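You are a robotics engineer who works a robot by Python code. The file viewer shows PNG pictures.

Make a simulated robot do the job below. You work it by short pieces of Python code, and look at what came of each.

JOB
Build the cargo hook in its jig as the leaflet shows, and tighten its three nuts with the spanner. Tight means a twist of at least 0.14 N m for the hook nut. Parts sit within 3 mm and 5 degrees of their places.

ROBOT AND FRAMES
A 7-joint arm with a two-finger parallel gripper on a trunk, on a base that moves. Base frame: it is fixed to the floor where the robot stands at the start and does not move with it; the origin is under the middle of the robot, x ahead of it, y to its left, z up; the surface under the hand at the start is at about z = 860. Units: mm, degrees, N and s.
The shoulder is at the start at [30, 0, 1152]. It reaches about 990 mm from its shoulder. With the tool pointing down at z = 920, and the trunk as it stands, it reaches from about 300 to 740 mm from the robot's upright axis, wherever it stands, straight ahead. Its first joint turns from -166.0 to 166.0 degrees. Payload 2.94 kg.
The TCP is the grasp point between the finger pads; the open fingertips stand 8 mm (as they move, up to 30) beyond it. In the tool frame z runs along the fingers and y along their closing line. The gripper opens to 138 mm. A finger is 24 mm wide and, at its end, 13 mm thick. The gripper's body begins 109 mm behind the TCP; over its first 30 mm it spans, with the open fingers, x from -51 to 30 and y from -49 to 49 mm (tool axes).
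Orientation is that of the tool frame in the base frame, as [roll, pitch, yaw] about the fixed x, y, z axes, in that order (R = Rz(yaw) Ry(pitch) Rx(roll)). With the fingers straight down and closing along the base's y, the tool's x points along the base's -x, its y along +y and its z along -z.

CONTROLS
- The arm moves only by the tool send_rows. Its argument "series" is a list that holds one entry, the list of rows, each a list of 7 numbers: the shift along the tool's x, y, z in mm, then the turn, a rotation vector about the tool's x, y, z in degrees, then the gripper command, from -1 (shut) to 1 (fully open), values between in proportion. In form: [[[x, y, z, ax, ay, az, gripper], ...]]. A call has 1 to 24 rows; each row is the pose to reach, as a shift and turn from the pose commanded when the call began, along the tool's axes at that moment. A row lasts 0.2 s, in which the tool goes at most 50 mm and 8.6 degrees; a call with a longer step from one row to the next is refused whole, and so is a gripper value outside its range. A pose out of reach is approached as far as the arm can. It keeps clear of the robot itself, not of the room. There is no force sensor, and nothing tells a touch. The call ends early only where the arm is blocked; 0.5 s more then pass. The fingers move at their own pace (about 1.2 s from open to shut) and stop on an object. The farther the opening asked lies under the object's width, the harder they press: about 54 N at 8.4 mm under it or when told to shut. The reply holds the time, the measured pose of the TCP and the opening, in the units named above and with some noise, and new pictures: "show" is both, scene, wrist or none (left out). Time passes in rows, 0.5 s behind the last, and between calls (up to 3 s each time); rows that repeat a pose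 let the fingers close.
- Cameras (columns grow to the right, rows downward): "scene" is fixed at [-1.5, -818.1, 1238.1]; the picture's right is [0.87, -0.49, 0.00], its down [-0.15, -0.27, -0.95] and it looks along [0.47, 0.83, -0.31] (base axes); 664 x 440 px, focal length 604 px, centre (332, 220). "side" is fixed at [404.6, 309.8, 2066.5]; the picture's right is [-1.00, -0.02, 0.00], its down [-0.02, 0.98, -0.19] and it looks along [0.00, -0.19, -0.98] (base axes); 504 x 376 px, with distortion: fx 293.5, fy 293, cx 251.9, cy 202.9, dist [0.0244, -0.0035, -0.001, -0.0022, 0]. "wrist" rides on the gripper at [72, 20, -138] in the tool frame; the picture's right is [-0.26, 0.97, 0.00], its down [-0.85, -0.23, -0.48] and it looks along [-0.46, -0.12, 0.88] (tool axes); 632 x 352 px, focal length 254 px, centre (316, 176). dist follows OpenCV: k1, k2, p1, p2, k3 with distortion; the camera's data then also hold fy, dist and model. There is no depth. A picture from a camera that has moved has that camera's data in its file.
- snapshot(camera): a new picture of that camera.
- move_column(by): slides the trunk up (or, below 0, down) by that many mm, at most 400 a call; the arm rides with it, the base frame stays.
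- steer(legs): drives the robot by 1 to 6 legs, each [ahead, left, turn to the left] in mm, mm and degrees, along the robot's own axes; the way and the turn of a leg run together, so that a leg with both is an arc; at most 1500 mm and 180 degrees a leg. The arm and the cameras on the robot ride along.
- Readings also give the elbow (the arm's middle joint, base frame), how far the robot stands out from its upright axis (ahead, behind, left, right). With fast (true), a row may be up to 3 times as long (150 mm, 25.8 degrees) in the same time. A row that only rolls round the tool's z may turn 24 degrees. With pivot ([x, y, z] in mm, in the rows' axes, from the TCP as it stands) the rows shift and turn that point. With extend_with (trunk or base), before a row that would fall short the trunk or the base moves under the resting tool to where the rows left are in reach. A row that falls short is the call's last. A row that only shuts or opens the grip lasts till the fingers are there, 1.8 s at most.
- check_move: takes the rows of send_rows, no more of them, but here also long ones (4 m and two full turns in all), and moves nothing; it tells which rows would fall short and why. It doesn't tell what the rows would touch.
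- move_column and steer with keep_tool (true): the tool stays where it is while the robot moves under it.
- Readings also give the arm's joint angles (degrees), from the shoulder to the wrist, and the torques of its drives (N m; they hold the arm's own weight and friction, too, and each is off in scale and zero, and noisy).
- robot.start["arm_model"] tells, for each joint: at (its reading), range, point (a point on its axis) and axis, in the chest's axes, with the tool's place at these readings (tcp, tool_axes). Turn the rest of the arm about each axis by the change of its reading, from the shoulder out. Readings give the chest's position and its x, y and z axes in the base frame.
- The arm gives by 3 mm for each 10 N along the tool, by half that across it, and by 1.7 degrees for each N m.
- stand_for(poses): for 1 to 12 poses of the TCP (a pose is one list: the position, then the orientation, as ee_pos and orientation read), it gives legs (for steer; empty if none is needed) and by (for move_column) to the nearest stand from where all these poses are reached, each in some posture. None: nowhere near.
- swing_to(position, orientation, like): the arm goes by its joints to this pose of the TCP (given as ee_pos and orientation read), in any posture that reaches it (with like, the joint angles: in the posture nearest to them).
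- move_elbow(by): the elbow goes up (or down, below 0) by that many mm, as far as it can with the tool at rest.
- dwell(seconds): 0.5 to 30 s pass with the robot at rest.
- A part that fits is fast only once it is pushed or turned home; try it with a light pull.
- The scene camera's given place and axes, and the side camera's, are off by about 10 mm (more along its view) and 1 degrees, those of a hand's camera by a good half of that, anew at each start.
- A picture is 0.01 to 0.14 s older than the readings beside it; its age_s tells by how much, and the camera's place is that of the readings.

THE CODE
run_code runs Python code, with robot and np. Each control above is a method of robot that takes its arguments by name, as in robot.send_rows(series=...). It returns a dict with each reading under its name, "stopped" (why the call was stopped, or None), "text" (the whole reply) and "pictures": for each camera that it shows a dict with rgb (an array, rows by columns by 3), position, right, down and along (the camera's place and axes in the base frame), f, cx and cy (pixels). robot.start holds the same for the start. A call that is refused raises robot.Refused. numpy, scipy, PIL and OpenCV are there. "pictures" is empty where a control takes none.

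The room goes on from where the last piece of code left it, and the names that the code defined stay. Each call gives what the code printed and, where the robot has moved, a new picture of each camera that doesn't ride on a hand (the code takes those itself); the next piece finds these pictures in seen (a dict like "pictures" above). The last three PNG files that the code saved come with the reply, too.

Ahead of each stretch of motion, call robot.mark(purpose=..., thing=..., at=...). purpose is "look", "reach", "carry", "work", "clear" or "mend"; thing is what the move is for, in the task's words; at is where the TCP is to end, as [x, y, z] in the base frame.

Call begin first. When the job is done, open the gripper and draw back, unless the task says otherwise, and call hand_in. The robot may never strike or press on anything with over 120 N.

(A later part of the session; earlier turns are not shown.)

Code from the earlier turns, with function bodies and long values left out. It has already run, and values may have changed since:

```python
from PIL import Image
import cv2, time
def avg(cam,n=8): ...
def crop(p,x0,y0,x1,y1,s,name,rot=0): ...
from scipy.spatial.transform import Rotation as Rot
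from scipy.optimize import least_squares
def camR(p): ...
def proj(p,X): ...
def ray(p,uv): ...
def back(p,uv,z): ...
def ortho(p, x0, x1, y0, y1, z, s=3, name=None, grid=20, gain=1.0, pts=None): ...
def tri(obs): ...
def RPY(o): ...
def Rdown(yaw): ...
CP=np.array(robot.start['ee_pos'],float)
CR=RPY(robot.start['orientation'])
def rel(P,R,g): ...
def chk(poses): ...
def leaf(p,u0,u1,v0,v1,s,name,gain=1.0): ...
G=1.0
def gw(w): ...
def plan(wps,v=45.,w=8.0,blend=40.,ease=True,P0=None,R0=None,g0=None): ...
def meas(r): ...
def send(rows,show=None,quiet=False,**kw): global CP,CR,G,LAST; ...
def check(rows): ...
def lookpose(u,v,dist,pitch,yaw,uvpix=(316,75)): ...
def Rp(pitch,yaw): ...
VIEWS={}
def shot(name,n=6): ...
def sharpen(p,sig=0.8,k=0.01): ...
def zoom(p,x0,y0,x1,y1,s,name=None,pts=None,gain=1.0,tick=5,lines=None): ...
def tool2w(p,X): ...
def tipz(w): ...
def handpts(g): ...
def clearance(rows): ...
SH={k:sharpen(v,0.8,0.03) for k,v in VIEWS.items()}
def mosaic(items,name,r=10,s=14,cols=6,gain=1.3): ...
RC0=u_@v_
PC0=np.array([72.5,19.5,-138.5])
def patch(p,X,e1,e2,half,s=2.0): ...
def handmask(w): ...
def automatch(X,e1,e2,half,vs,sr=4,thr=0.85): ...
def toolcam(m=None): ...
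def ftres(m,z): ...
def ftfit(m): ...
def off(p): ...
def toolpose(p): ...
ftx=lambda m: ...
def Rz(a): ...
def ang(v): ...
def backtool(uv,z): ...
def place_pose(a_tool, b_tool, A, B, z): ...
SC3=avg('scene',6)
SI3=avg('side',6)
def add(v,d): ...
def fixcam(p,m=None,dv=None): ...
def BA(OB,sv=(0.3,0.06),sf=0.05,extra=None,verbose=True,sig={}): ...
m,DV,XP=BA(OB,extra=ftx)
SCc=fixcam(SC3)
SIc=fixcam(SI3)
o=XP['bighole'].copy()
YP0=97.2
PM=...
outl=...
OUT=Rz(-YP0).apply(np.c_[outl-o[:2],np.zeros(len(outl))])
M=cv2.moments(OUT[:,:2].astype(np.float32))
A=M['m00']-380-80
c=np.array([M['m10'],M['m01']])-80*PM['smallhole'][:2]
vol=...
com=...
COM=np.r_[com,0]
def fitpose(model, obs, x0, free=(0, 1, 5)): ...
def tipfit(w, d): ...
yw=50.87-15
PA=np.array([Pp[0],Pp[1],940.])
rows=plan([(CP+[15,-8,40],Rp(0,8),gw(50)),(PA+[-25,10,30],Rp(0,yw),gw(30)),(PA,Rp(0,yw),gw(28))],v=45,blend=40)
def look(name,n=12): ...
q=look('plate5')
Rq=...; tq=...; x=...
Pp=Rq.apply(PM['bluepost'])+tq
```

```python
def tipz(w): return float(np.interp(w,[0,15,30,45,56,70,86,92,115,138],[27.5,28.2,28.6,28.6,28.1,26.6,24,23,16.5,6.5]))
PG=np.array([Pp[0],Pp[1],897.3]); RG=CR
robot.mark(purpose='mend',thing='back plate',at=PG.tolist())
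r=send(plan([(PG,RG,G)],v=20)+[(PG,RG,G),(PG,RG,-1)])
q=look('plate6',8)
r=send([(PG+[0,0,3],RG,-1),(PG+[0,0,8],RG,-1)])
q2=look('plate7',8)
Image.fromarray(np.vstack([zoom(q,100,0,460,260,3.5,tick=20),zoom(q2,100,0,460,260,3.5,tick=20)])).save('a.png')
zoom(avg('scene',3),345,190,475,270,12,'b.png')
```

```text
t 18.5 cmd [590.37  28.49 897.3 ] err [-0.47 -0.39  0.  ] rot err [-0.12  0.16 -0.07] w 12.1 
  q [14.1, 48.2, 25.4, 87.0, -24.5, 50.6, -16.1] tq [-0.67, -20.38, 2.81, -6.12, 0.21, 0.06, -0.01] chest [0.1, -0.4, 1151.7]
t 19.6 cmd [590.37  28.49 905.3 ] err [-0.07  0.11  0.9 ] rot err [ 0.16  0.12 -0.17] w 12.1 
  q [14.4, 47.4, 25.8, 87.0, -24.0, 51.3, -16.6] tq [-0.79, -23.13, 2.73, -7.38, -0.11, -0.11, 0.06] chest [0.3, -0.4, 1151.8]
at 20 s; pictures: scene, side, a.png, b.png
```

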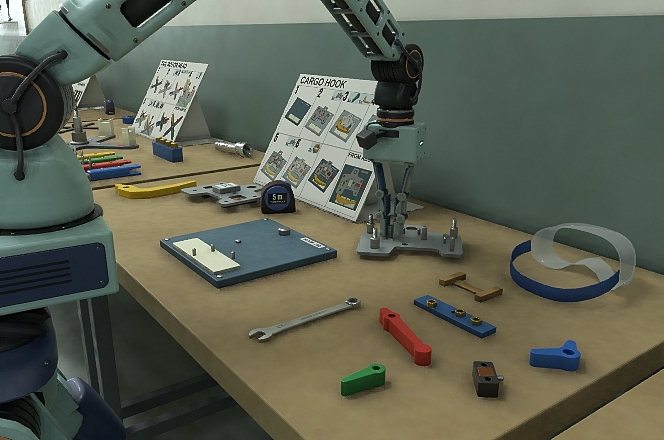

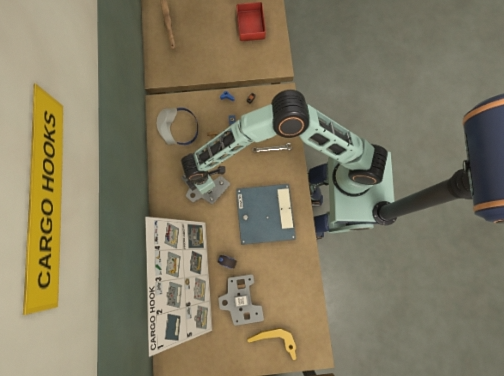

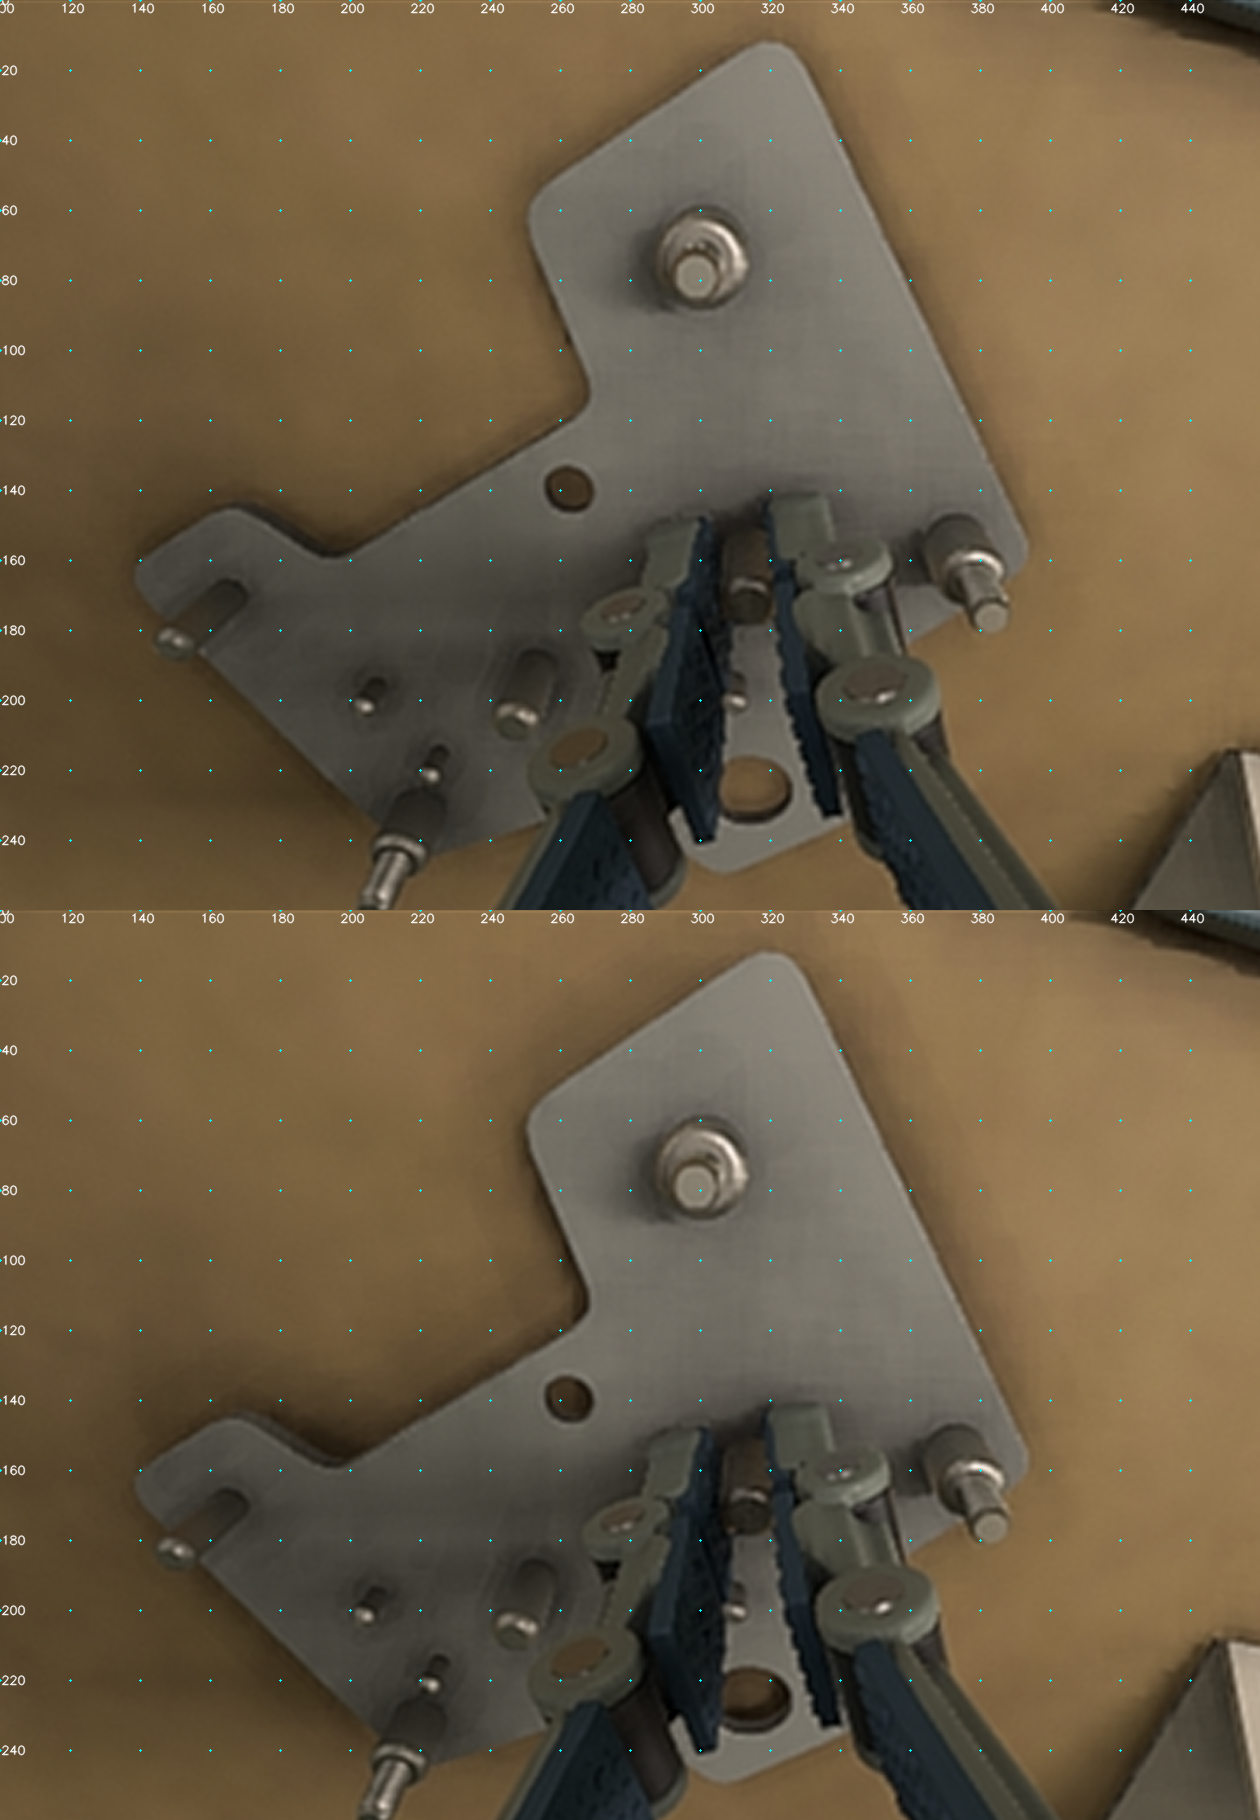

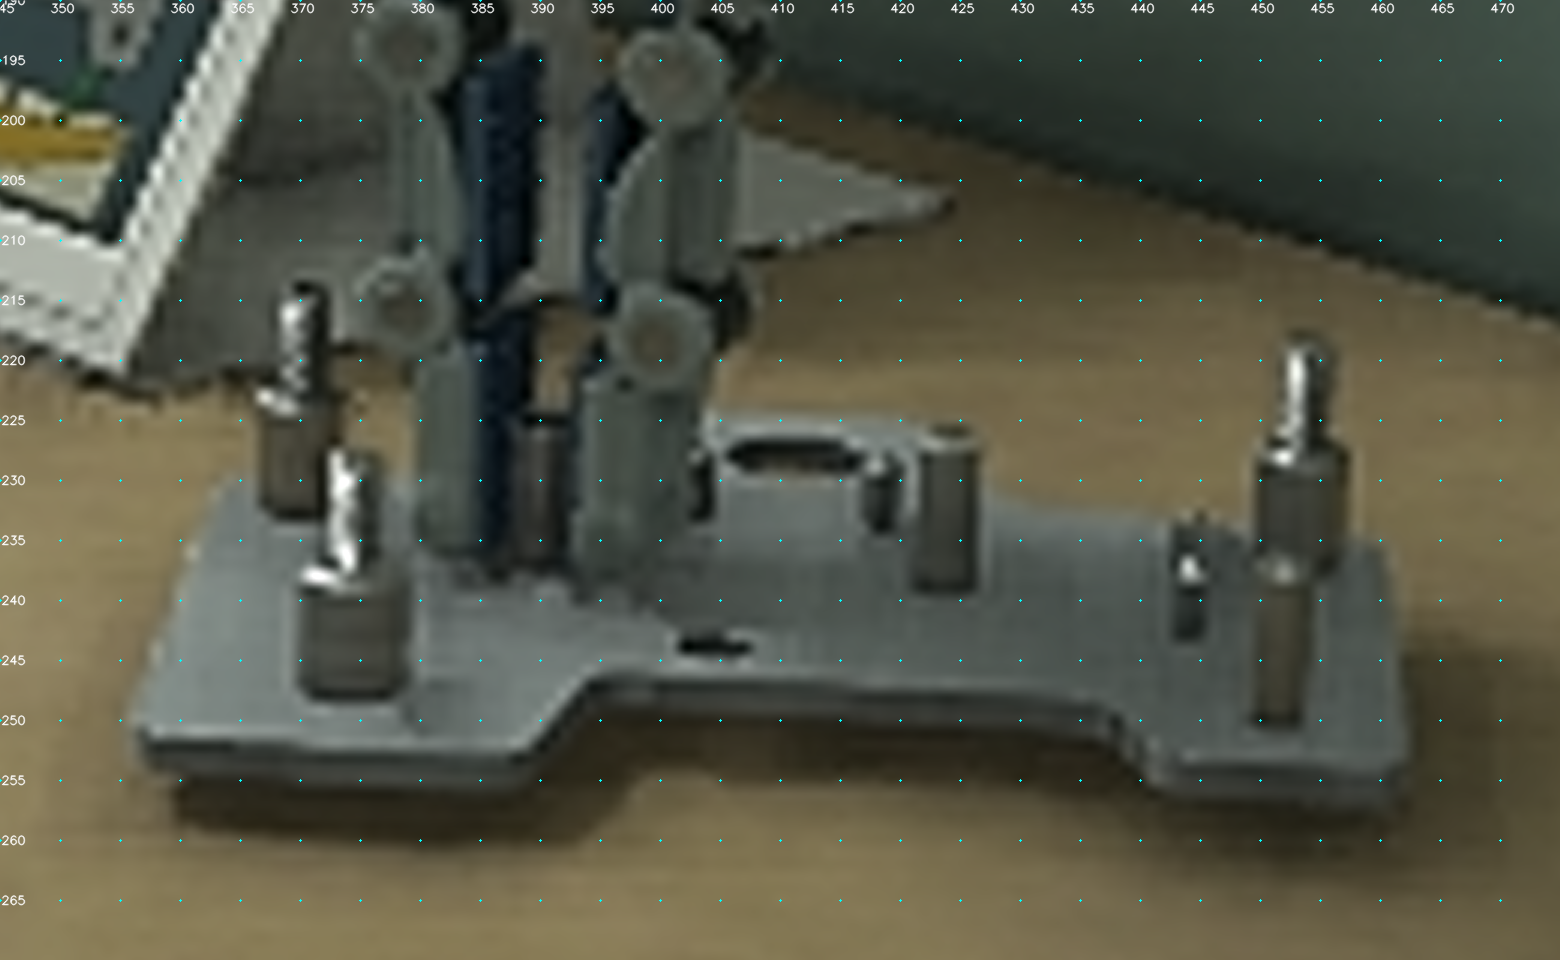

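```python
S7=SH['plate7']
d7={'bighole':(315.0,225.2),'smallhole':(262.6,139.7),'hookstud':(298.3,78.8),'studL':(382.7,176.8),'greenpost':(149.3,183.6),'redpost':(247.3,206.0)}
mosaic([(S7,uv,k) for k,uv in d7.items()],'a.png',r=14,s=12,cols=3,gain=1.3)
tz=897.3-866.5
hb,hs=backtool([d7['bighole'],d7['smallhole']],tz); print(hb,hs,np.linalg.norm(hb-hs))
PH,RH,yw=place_pose(hb,hs,XP['bigpin'],XP['smallpin'],897.3+(885.8-861.8)+4); print(PH,yw)
g=G
rows=plan([(CP+[-8,4,34],CR,g),(PH+[18,-10,14],RH,g),(PH,RH,g)],v=28,w=5,blend=25)
print(len(rows),check(rows),clearance(rows))
robot.mark(purpose='carry',thing='back plate',at=[PH[0],PH[1],909])
r=send(rows)
q=look('plate8')
zoom(q,60,0,520,320,4,'b.png',pts=proj(q,[XP[k] for k in ['bigpin','smallpin','jcFR','jcFL','scFR','scFL','padpin1','keeppin','padFR']]),tick=20)
```

```text
[-64.94 -16.24  30.8 ] [ 23.42 -33.16  30.8 ] 89.97094312572916
[371.   168.03 925.3 ] -9.56568939009739
13 every row is in reach leaflet 110 wall 185
t 22.7 cmd [371.   168.03 925.3 ] err [-0.6   0.37  2.1 ] rot err [ 0.16 -0.23  0.07] w 12.1 
  q [-9.6, 22.1, 18.7, 126.3, -12.6, 33.2, 47.2] tq [-0.03, -14.13, 0.81, -5.95, 0.1, 0.19, 0.01] chest [0.2, -0.3, 1151.8]
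at 23 s; pictures: scene, side, a.png, b.png
```

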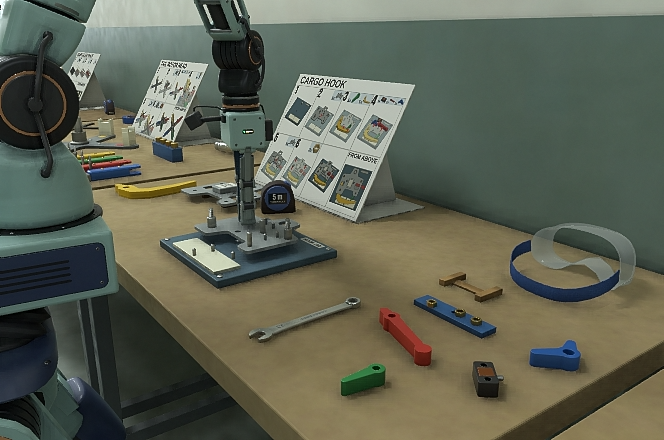

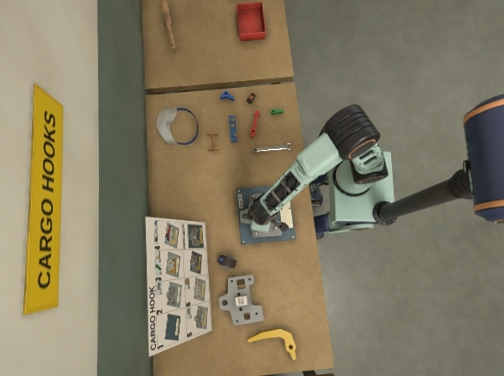

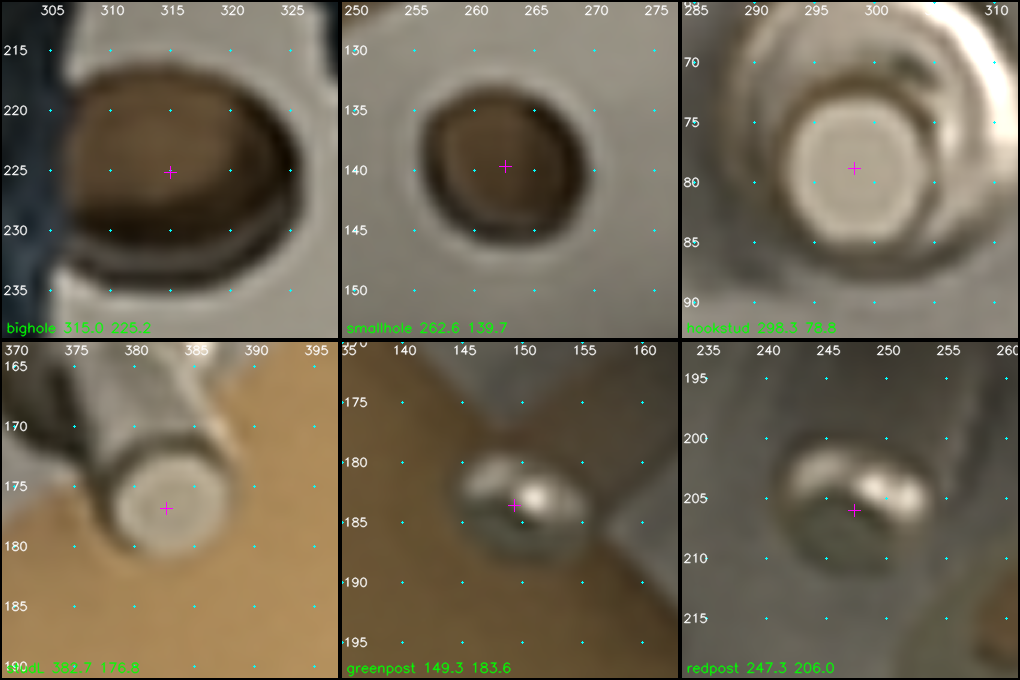

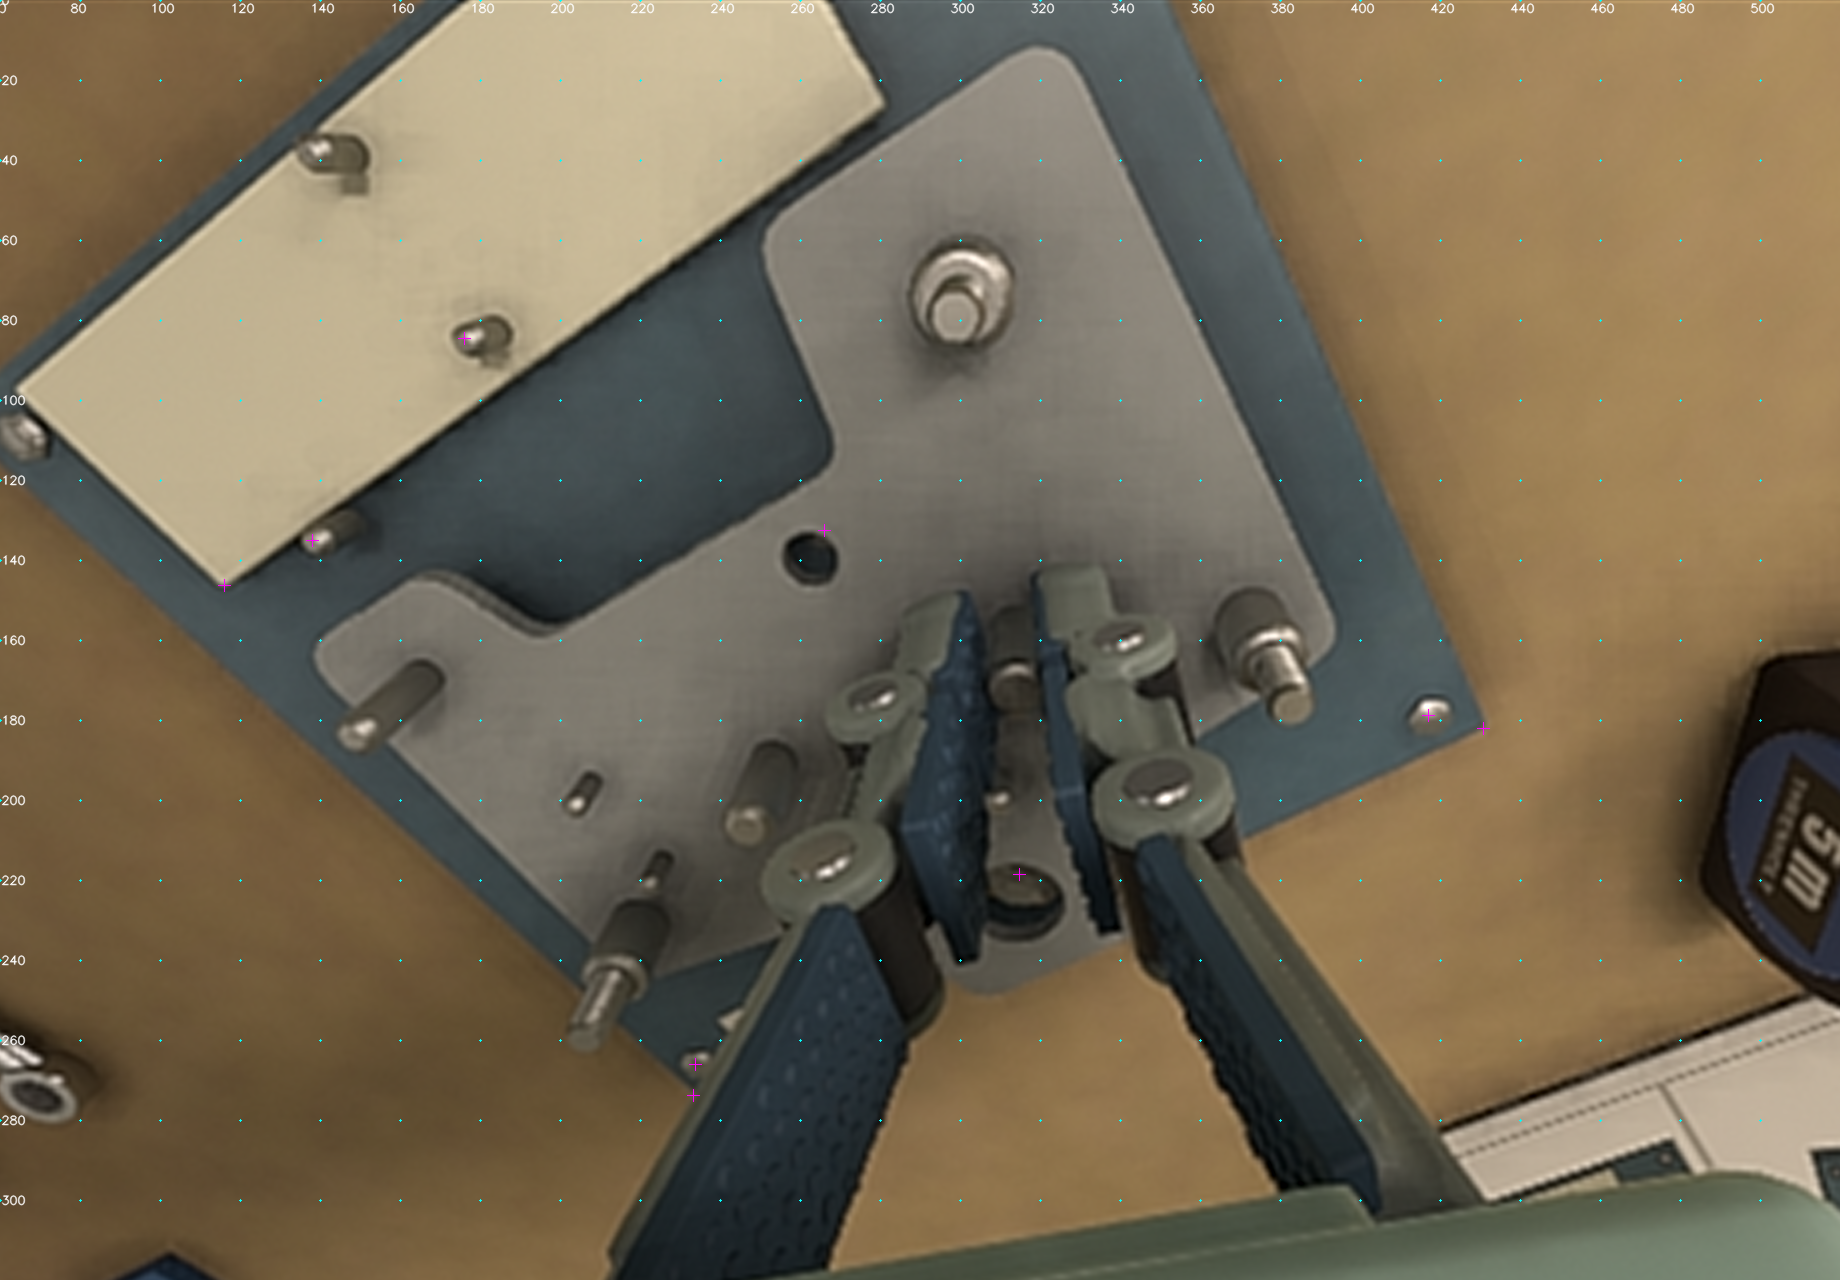

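```python
S8=SH['plate8']
d8={'padpin1':(176.7,84.6),'keeppin':(138.6,134.9),'padpin2':(138.2,37.8),'padFR':(116.0,146.8),'padFL':(281.3,25.7),'padNR':(63.5,97.2),'jcFL':(431,181.7),'scFL':(417.3,178.5)}
h8={'bighole':(314.3,225.3),'smallhole':(262.6,139.5)}
mosaic([(S8,uv,k) for k,uv in {**d8,**h8}.items()],'a.png',r=12,s=14,cols=5,gain=1.3)
def localize(name,d,sv=(0.5,0.08),sp=0.35):
    p=SH[name]; X=np.array([XP[k] for k in d]); uv=np.array(list(d.values()))
    s=least_squares(lambda v: np.r_[((proj(fixcam(p,None,v),X)-uv)/sp).ravel(),v[:3]/sv[0],v[3:]/sv[1]],np.zeros(6),loss='soft_l1',f_scale=2)
    q=fixcam(p,None,s.x); DV[name]=s.x
    print('dv',s.x,'res',dict(zip(d,(proj(q,X)-uv).round(1).tolist())),'\n tool-cmd',q['tP']-p['CP'],(Rot.from_matrix(q['tR'])*p['CR'].inv()).as_rotvec(degrees=True)); return q
q=localize('plate8',d8)
hb,hs=backtool(list(h8.values()),tz)
print(q['tP']+q['tR']@hb-XP['bigpin'], q['tP']+q['tR']@hs-XP['smallpin'])
```

```text
dv [-0.13 -0.38  0.23  0.02  0.03 -0.06] res {'padpin1': [0.0, 0.1], 'keeppin': [0.2, 0.2], 'padpin2': [-0.5, -0.0], 'padFR': [0.8, -0.4], 'padFL': [-0.1, 1.0], 'padNR': [-0.4, -0.7], 'jcFL': [0.0, -0.0], 'scFL': [0.1, 0.0]} 
 tool-cmd [-0.31 -0.28  1.03] [ 0.12 -0.1  -0.05]
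[-0.43 -0.88  9.83] [-0.37 -0.11 16.75]
at 23 s; pictures: a.png
```

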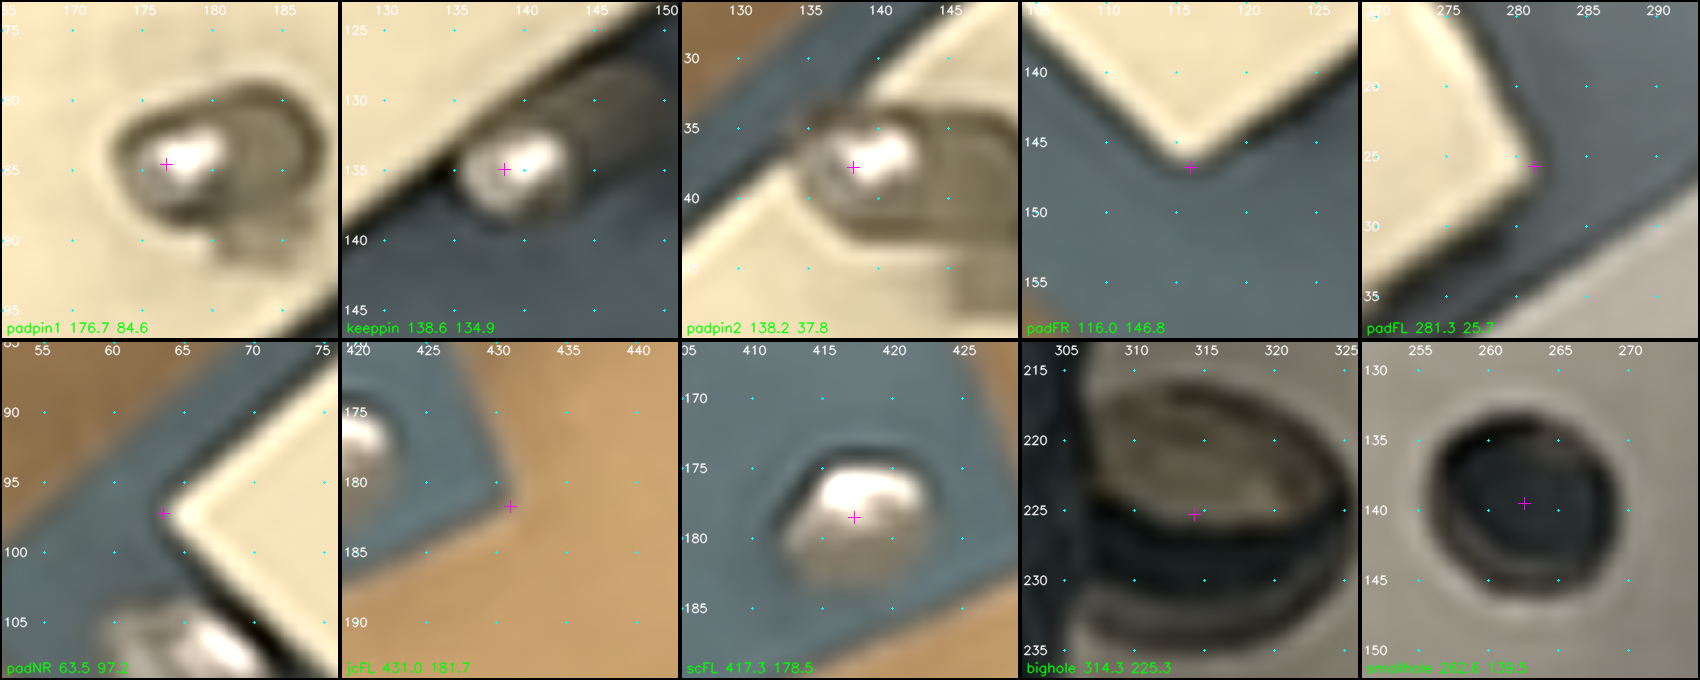

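```python
PH,RH,yw=place_pose(hb,hs,XP['bigpin'],XP['smallpin'],908.0); PH[:2]+=[0.3,0.25]; print(PH,yw)
robot.mark(purpose='carry',thing='back plate',at=PH.tolist())
rows=[(np.r_[PH[:2],z],RH,G) for z in (923,920,917,914,911.5,909.5,908)]
r=send(rows)
q=look('plate9')
zoom(q,60,0,520,320,4,'a.png',pts=proj(q,[XP[k] for k in ['bigpin','smallpin','jcFR','jcFL','scFR','scFL','padpin1','keeppin','padFR']]),tick=20)
zoom(avg('scene',3),150,190,345,295,9,'b.png',tick=0)
```

```text
[371.25 168.43 908.  ] -9.122142559635279
t 24.4 cmd [371.25 168.43 908.  ] err [-0.05  0.27  3.8 ] rot err [-0.05  0.31  0.22] w 12.1 
  q [-10.6, 24.7, 17.8, 125.9, -13.9, 31.6, 47.7] tq [0.24, -13.03, -0.78, -4.64, -0.36, -0.5, 0.08] chest [-0.5, -0.4, 1151.8]
at 24 s; pictures: scene, side, a.png, b.png
```

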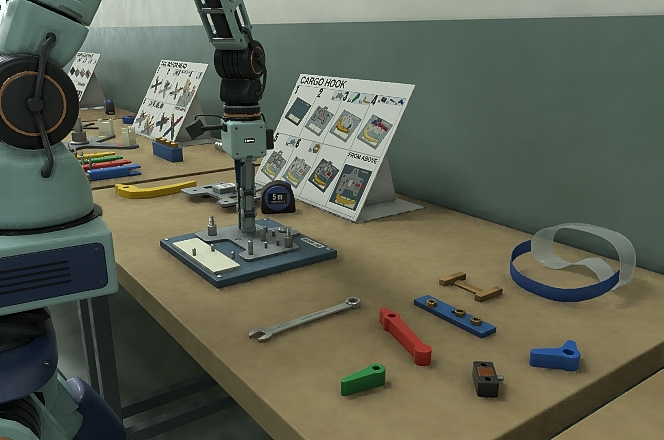

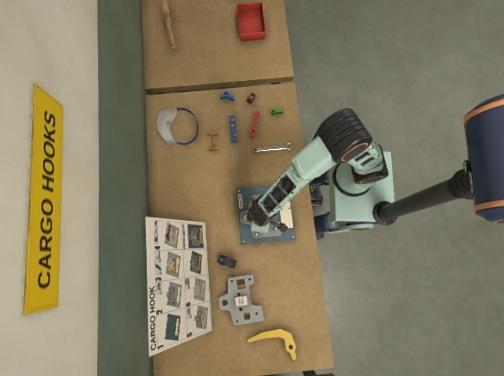

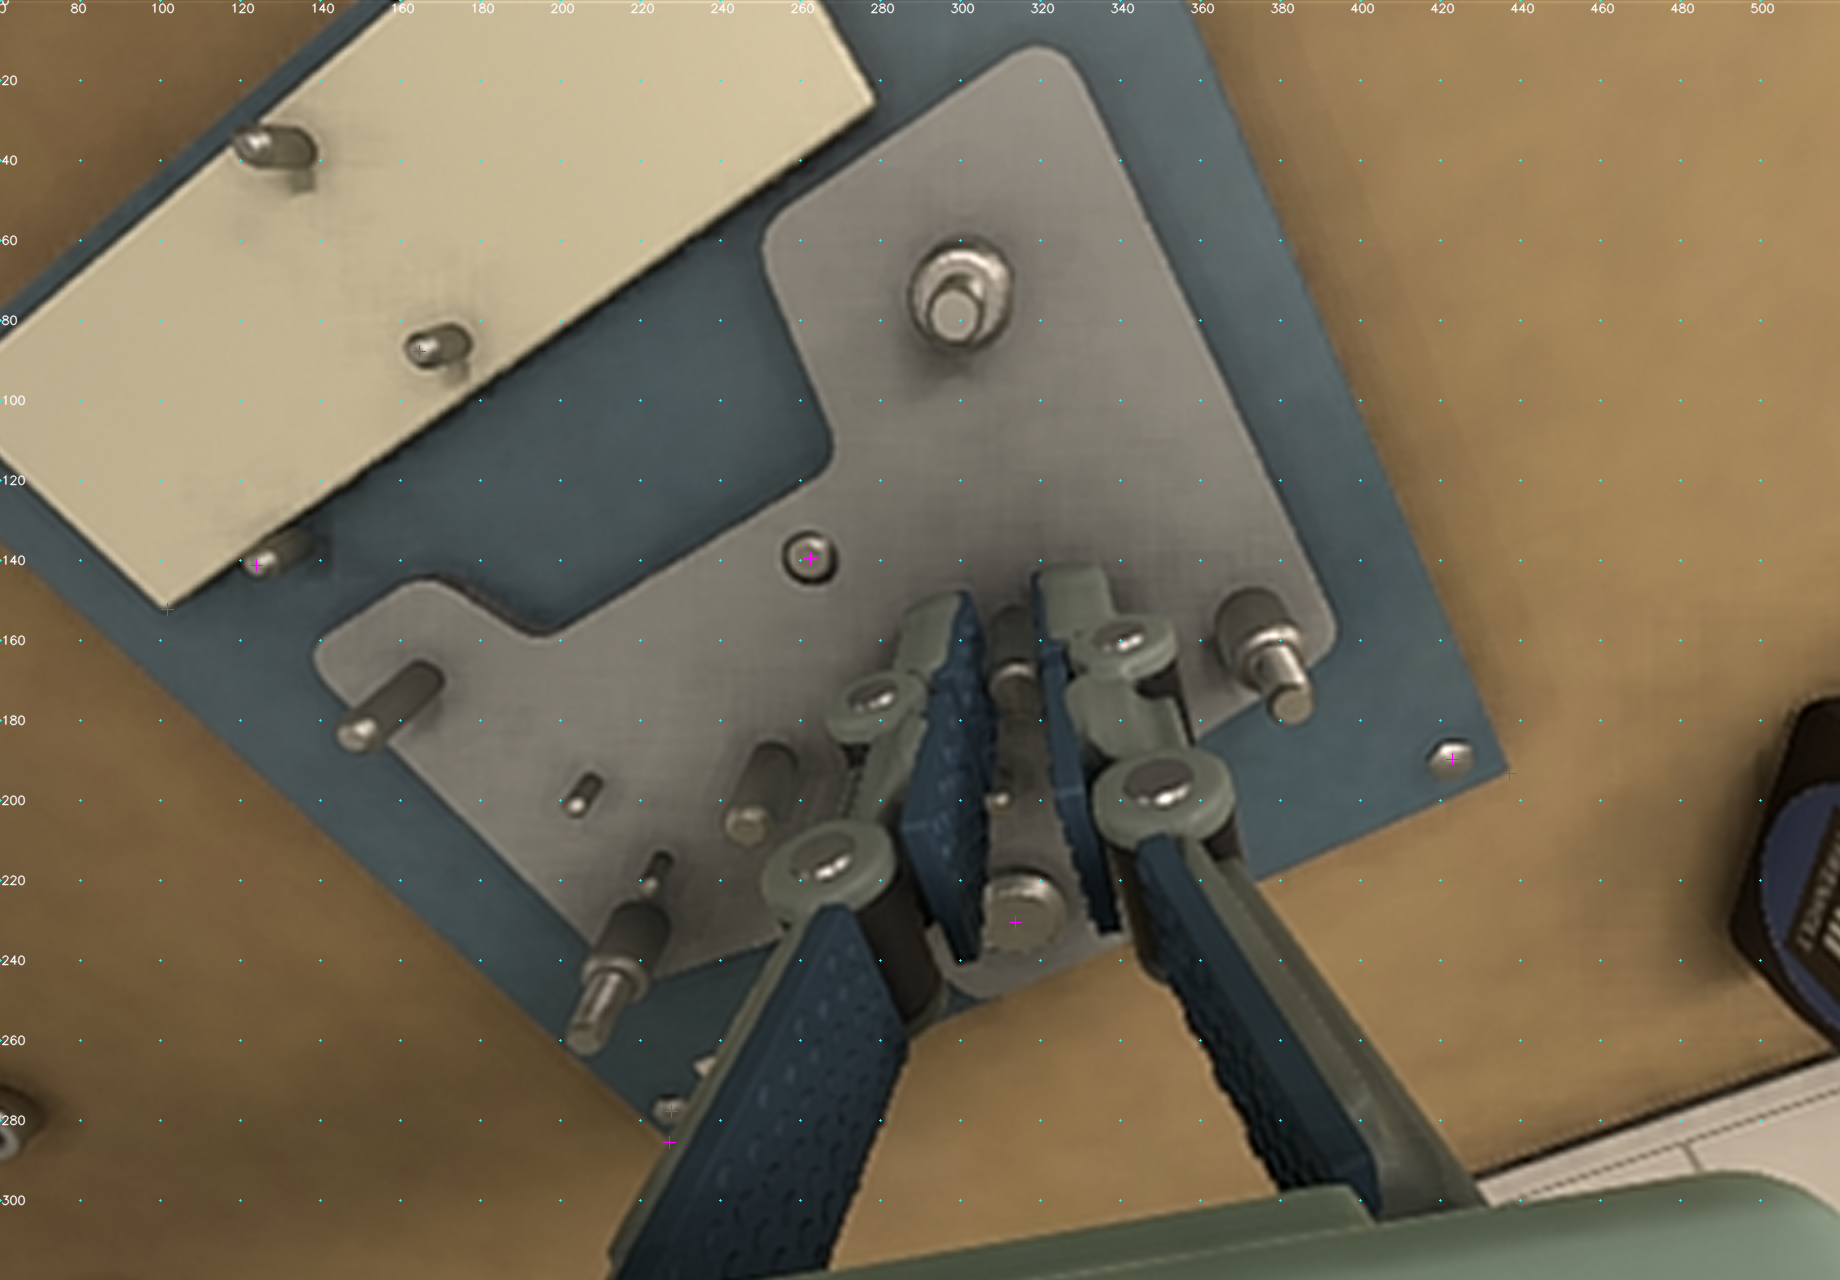

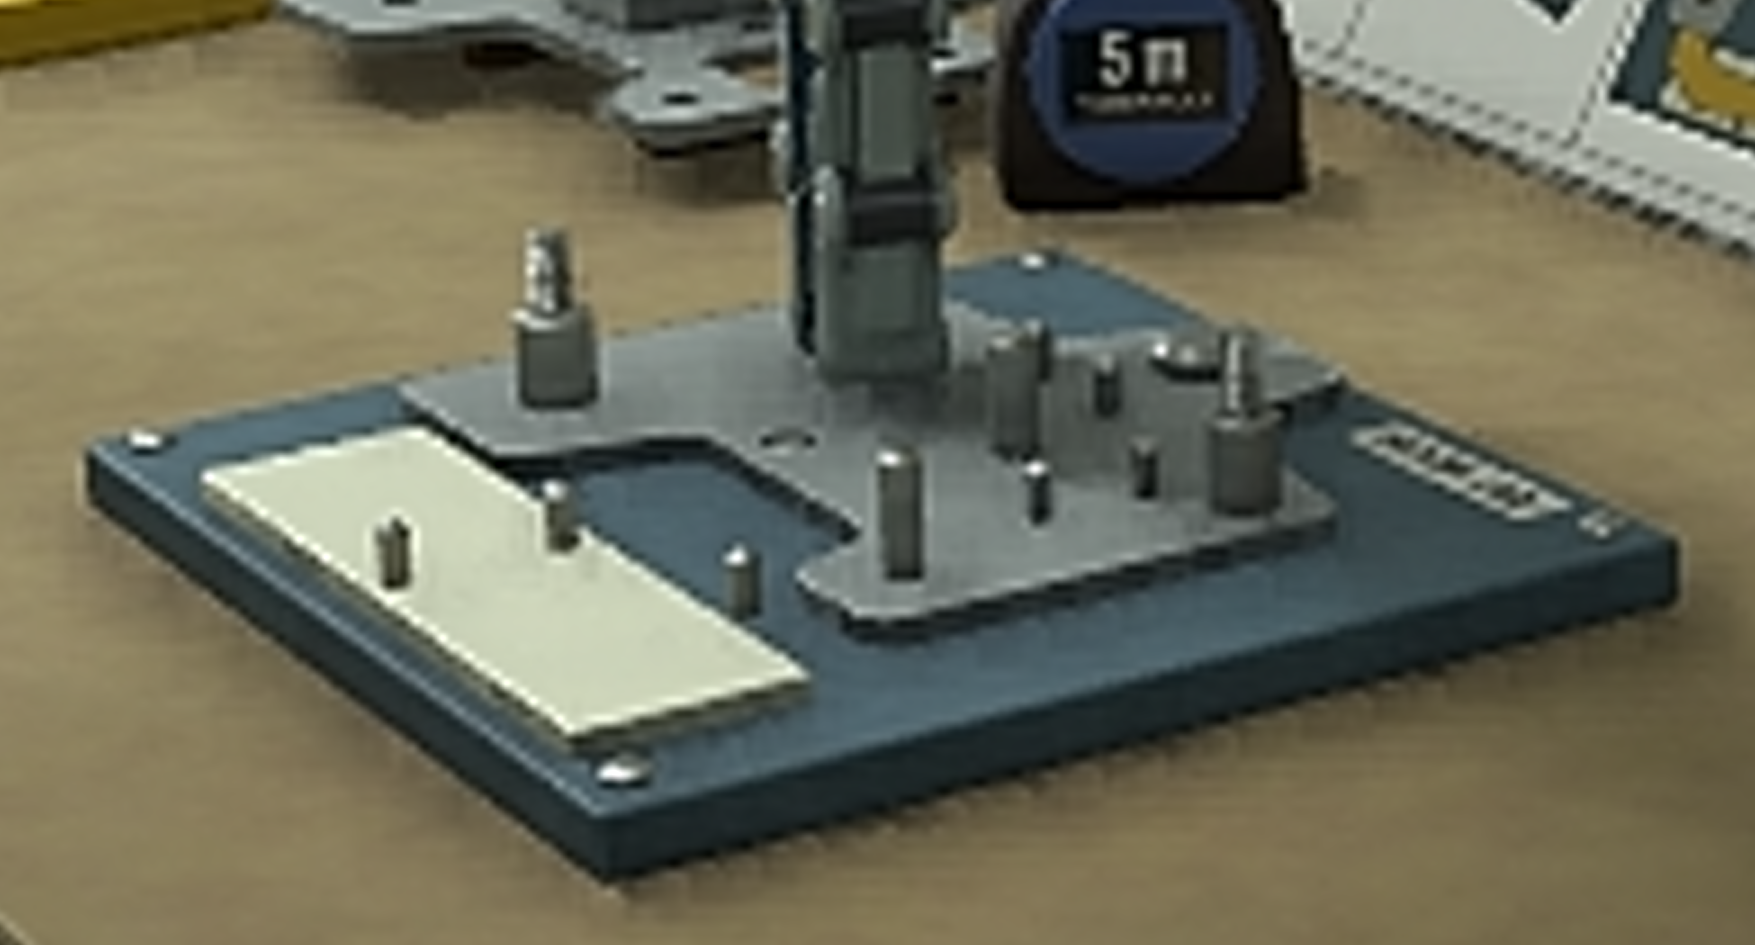

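```python
d9={'padpin1':(165.0,87.5),'keeppin':(124.3,140.6),'padpin2':(122.5,36.3),'padFR':(101.5,152.0),'padFL':(279.0,25.0),'jcFL':(437.3,192.7),'scFL':(422.7,189.7),'smallpin':(262.5,139.4)}
mosaic([(SH['plate9'],uv,k) for k,uv in d9.items()],'a.png',r=12,s=14,cols=4,gain=1.3)
q=localize('plate9',d9,sv=(1.5,0.2)); print(q['tP'])
p=VIEWS['plate9']; print(np.array(p['position'])-camR(p).T@RC0@PC0)
for k in ['plate6','plate7','plate8']: p=VIEWS[k]; print(k,np.array(p['position'])-camR(p).T@RC0@PC0-p['CP'],p['ee']-p['CP'])
```

```text
dv [ 0.18 -0.13  0.29  0.07  0.11  0.01] res {'padpin1': [-0.0, -0.2], 'keeppin': [0.1, 0.2], 'padpin2': [-0.5, -0.4], 'padFR': [0.4, 0.0], 'padFL': [0.1, 1.0], 'jcFL': [-0.1, 0.2], 'scFL': [0.2, -0.2], 'smallpin': [0.1, -0.2]} 
 tool-cmd [-0.38  0.13  2.6 ] [0.02 0.31 0.18]
[370.86 168.55 910.6 ]
[369.59 168.92 911.14]
plate6 [-0.98 -1.04 -1.08] [-0.47 -0.39  0.  ]
plate7 [-0.07 -0.79 -0.88] [-0.07  0.11  0.9 ]
plate8 [ 0.06 -0.08  0.33] [-0.6   0.37  2.1 ]
at 24 s; pictures: a.png
```

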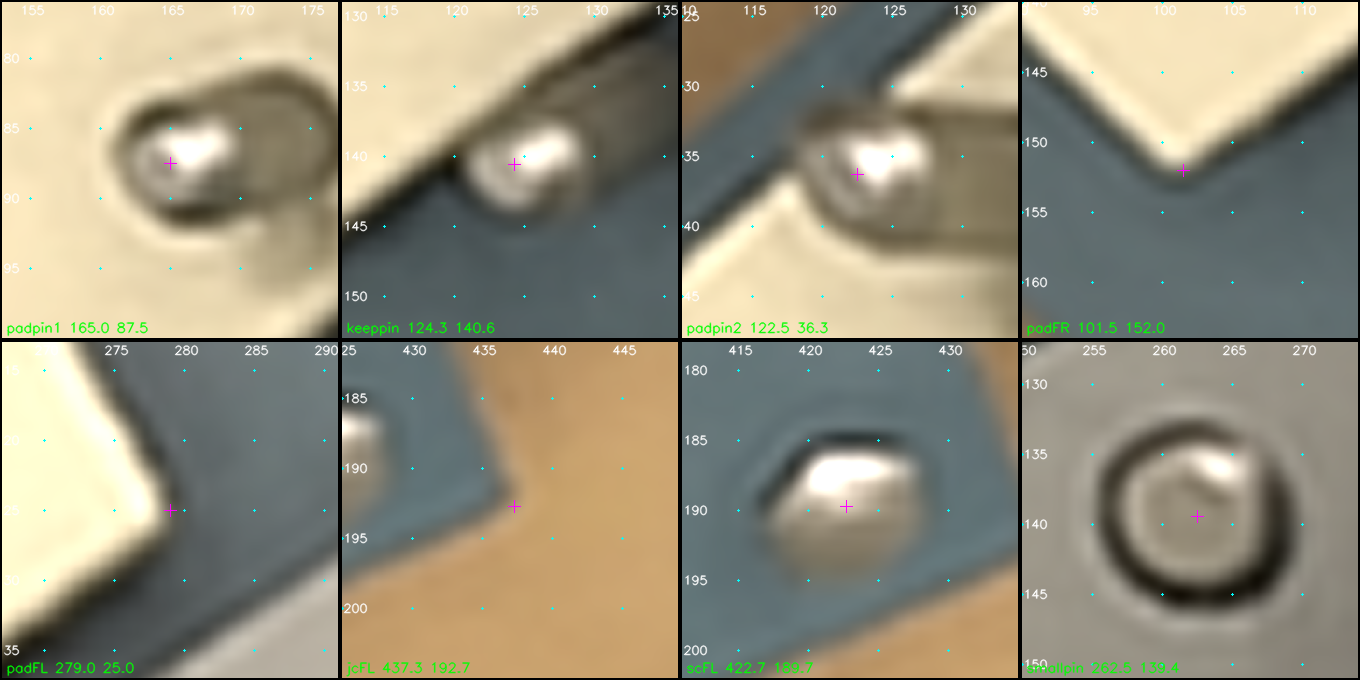

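```python
SCa=avg('scene',3)
gh=XP['greenhole']
PA=np.array([gh[0],gh[1],930.])
rows1=[(CP,CR,gw(30))]
rows2=plan([(CP+[0,0,55],CR,gw(30)),((385,0,975),Rp(0,-4),gw(36)),(PA+[8,40,35],Rp(0,3),gw(40)),(PA,Rp(0,3),gw(40))],g0=gw(30),blend=40)
print(len(rows2),check(rows1+rows2))
robot.mark(purpose='clear',thing='back plate',at=(CP+[0,0,55]).tolist())
r=send(rows1)
q=look('plate10',8)
robot.mark(purpose='reach',thing='green keeper',at=[gh[0],gh[1],893])
r=send(rows2)
q=look('green1')
zoom(q,130,0,530,300,4.5,'a.png',pts=proj(q,[XP[k] for k in ['greenhole','redhole','solh1','solh2','bluehole','ring']]),tick=20)
SCb=avg('scene',4)
Image.fromarray(np.vstack([zoom(SCa,150,205,345,295,8,tick=10),zoom(SCb,150,205,345,295,8,tick=10)])).save('b.png')
```

```text
14 every row is in reach
t 25.2 cmd [371.25 168.43 908.  ] err [ 1.15 -0.53  2.4 ] rot err [-0.05  0.31  0.22] w 30.2 
  q [-10.6, 24.9, 17.7, 126.0, -14.1, 31.2, 47.7] tq [-0.71, -12.69, 0.06, -4.0, -0.05, -0.11, 0.08] chest [-0.2, -0.5, 1151.7]
t 28.6 cmd [ 322.05 -332.52  930.  ] err [ 0.15 -0.98  1.4 ] rot err [-0.21  0.09  0.1 ] w 39.5 
  q [52.8, 27.7, 4.9, 113.6, -3.9, 38.7, -48.4] tq [-0.22, -14.96, -0.02, -5.92, 0.15, 0.1, -0.03] chest [-0.1, -0.2, 1151.9]
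at 29 s; pictures: scene, side, a.png, b.png
```

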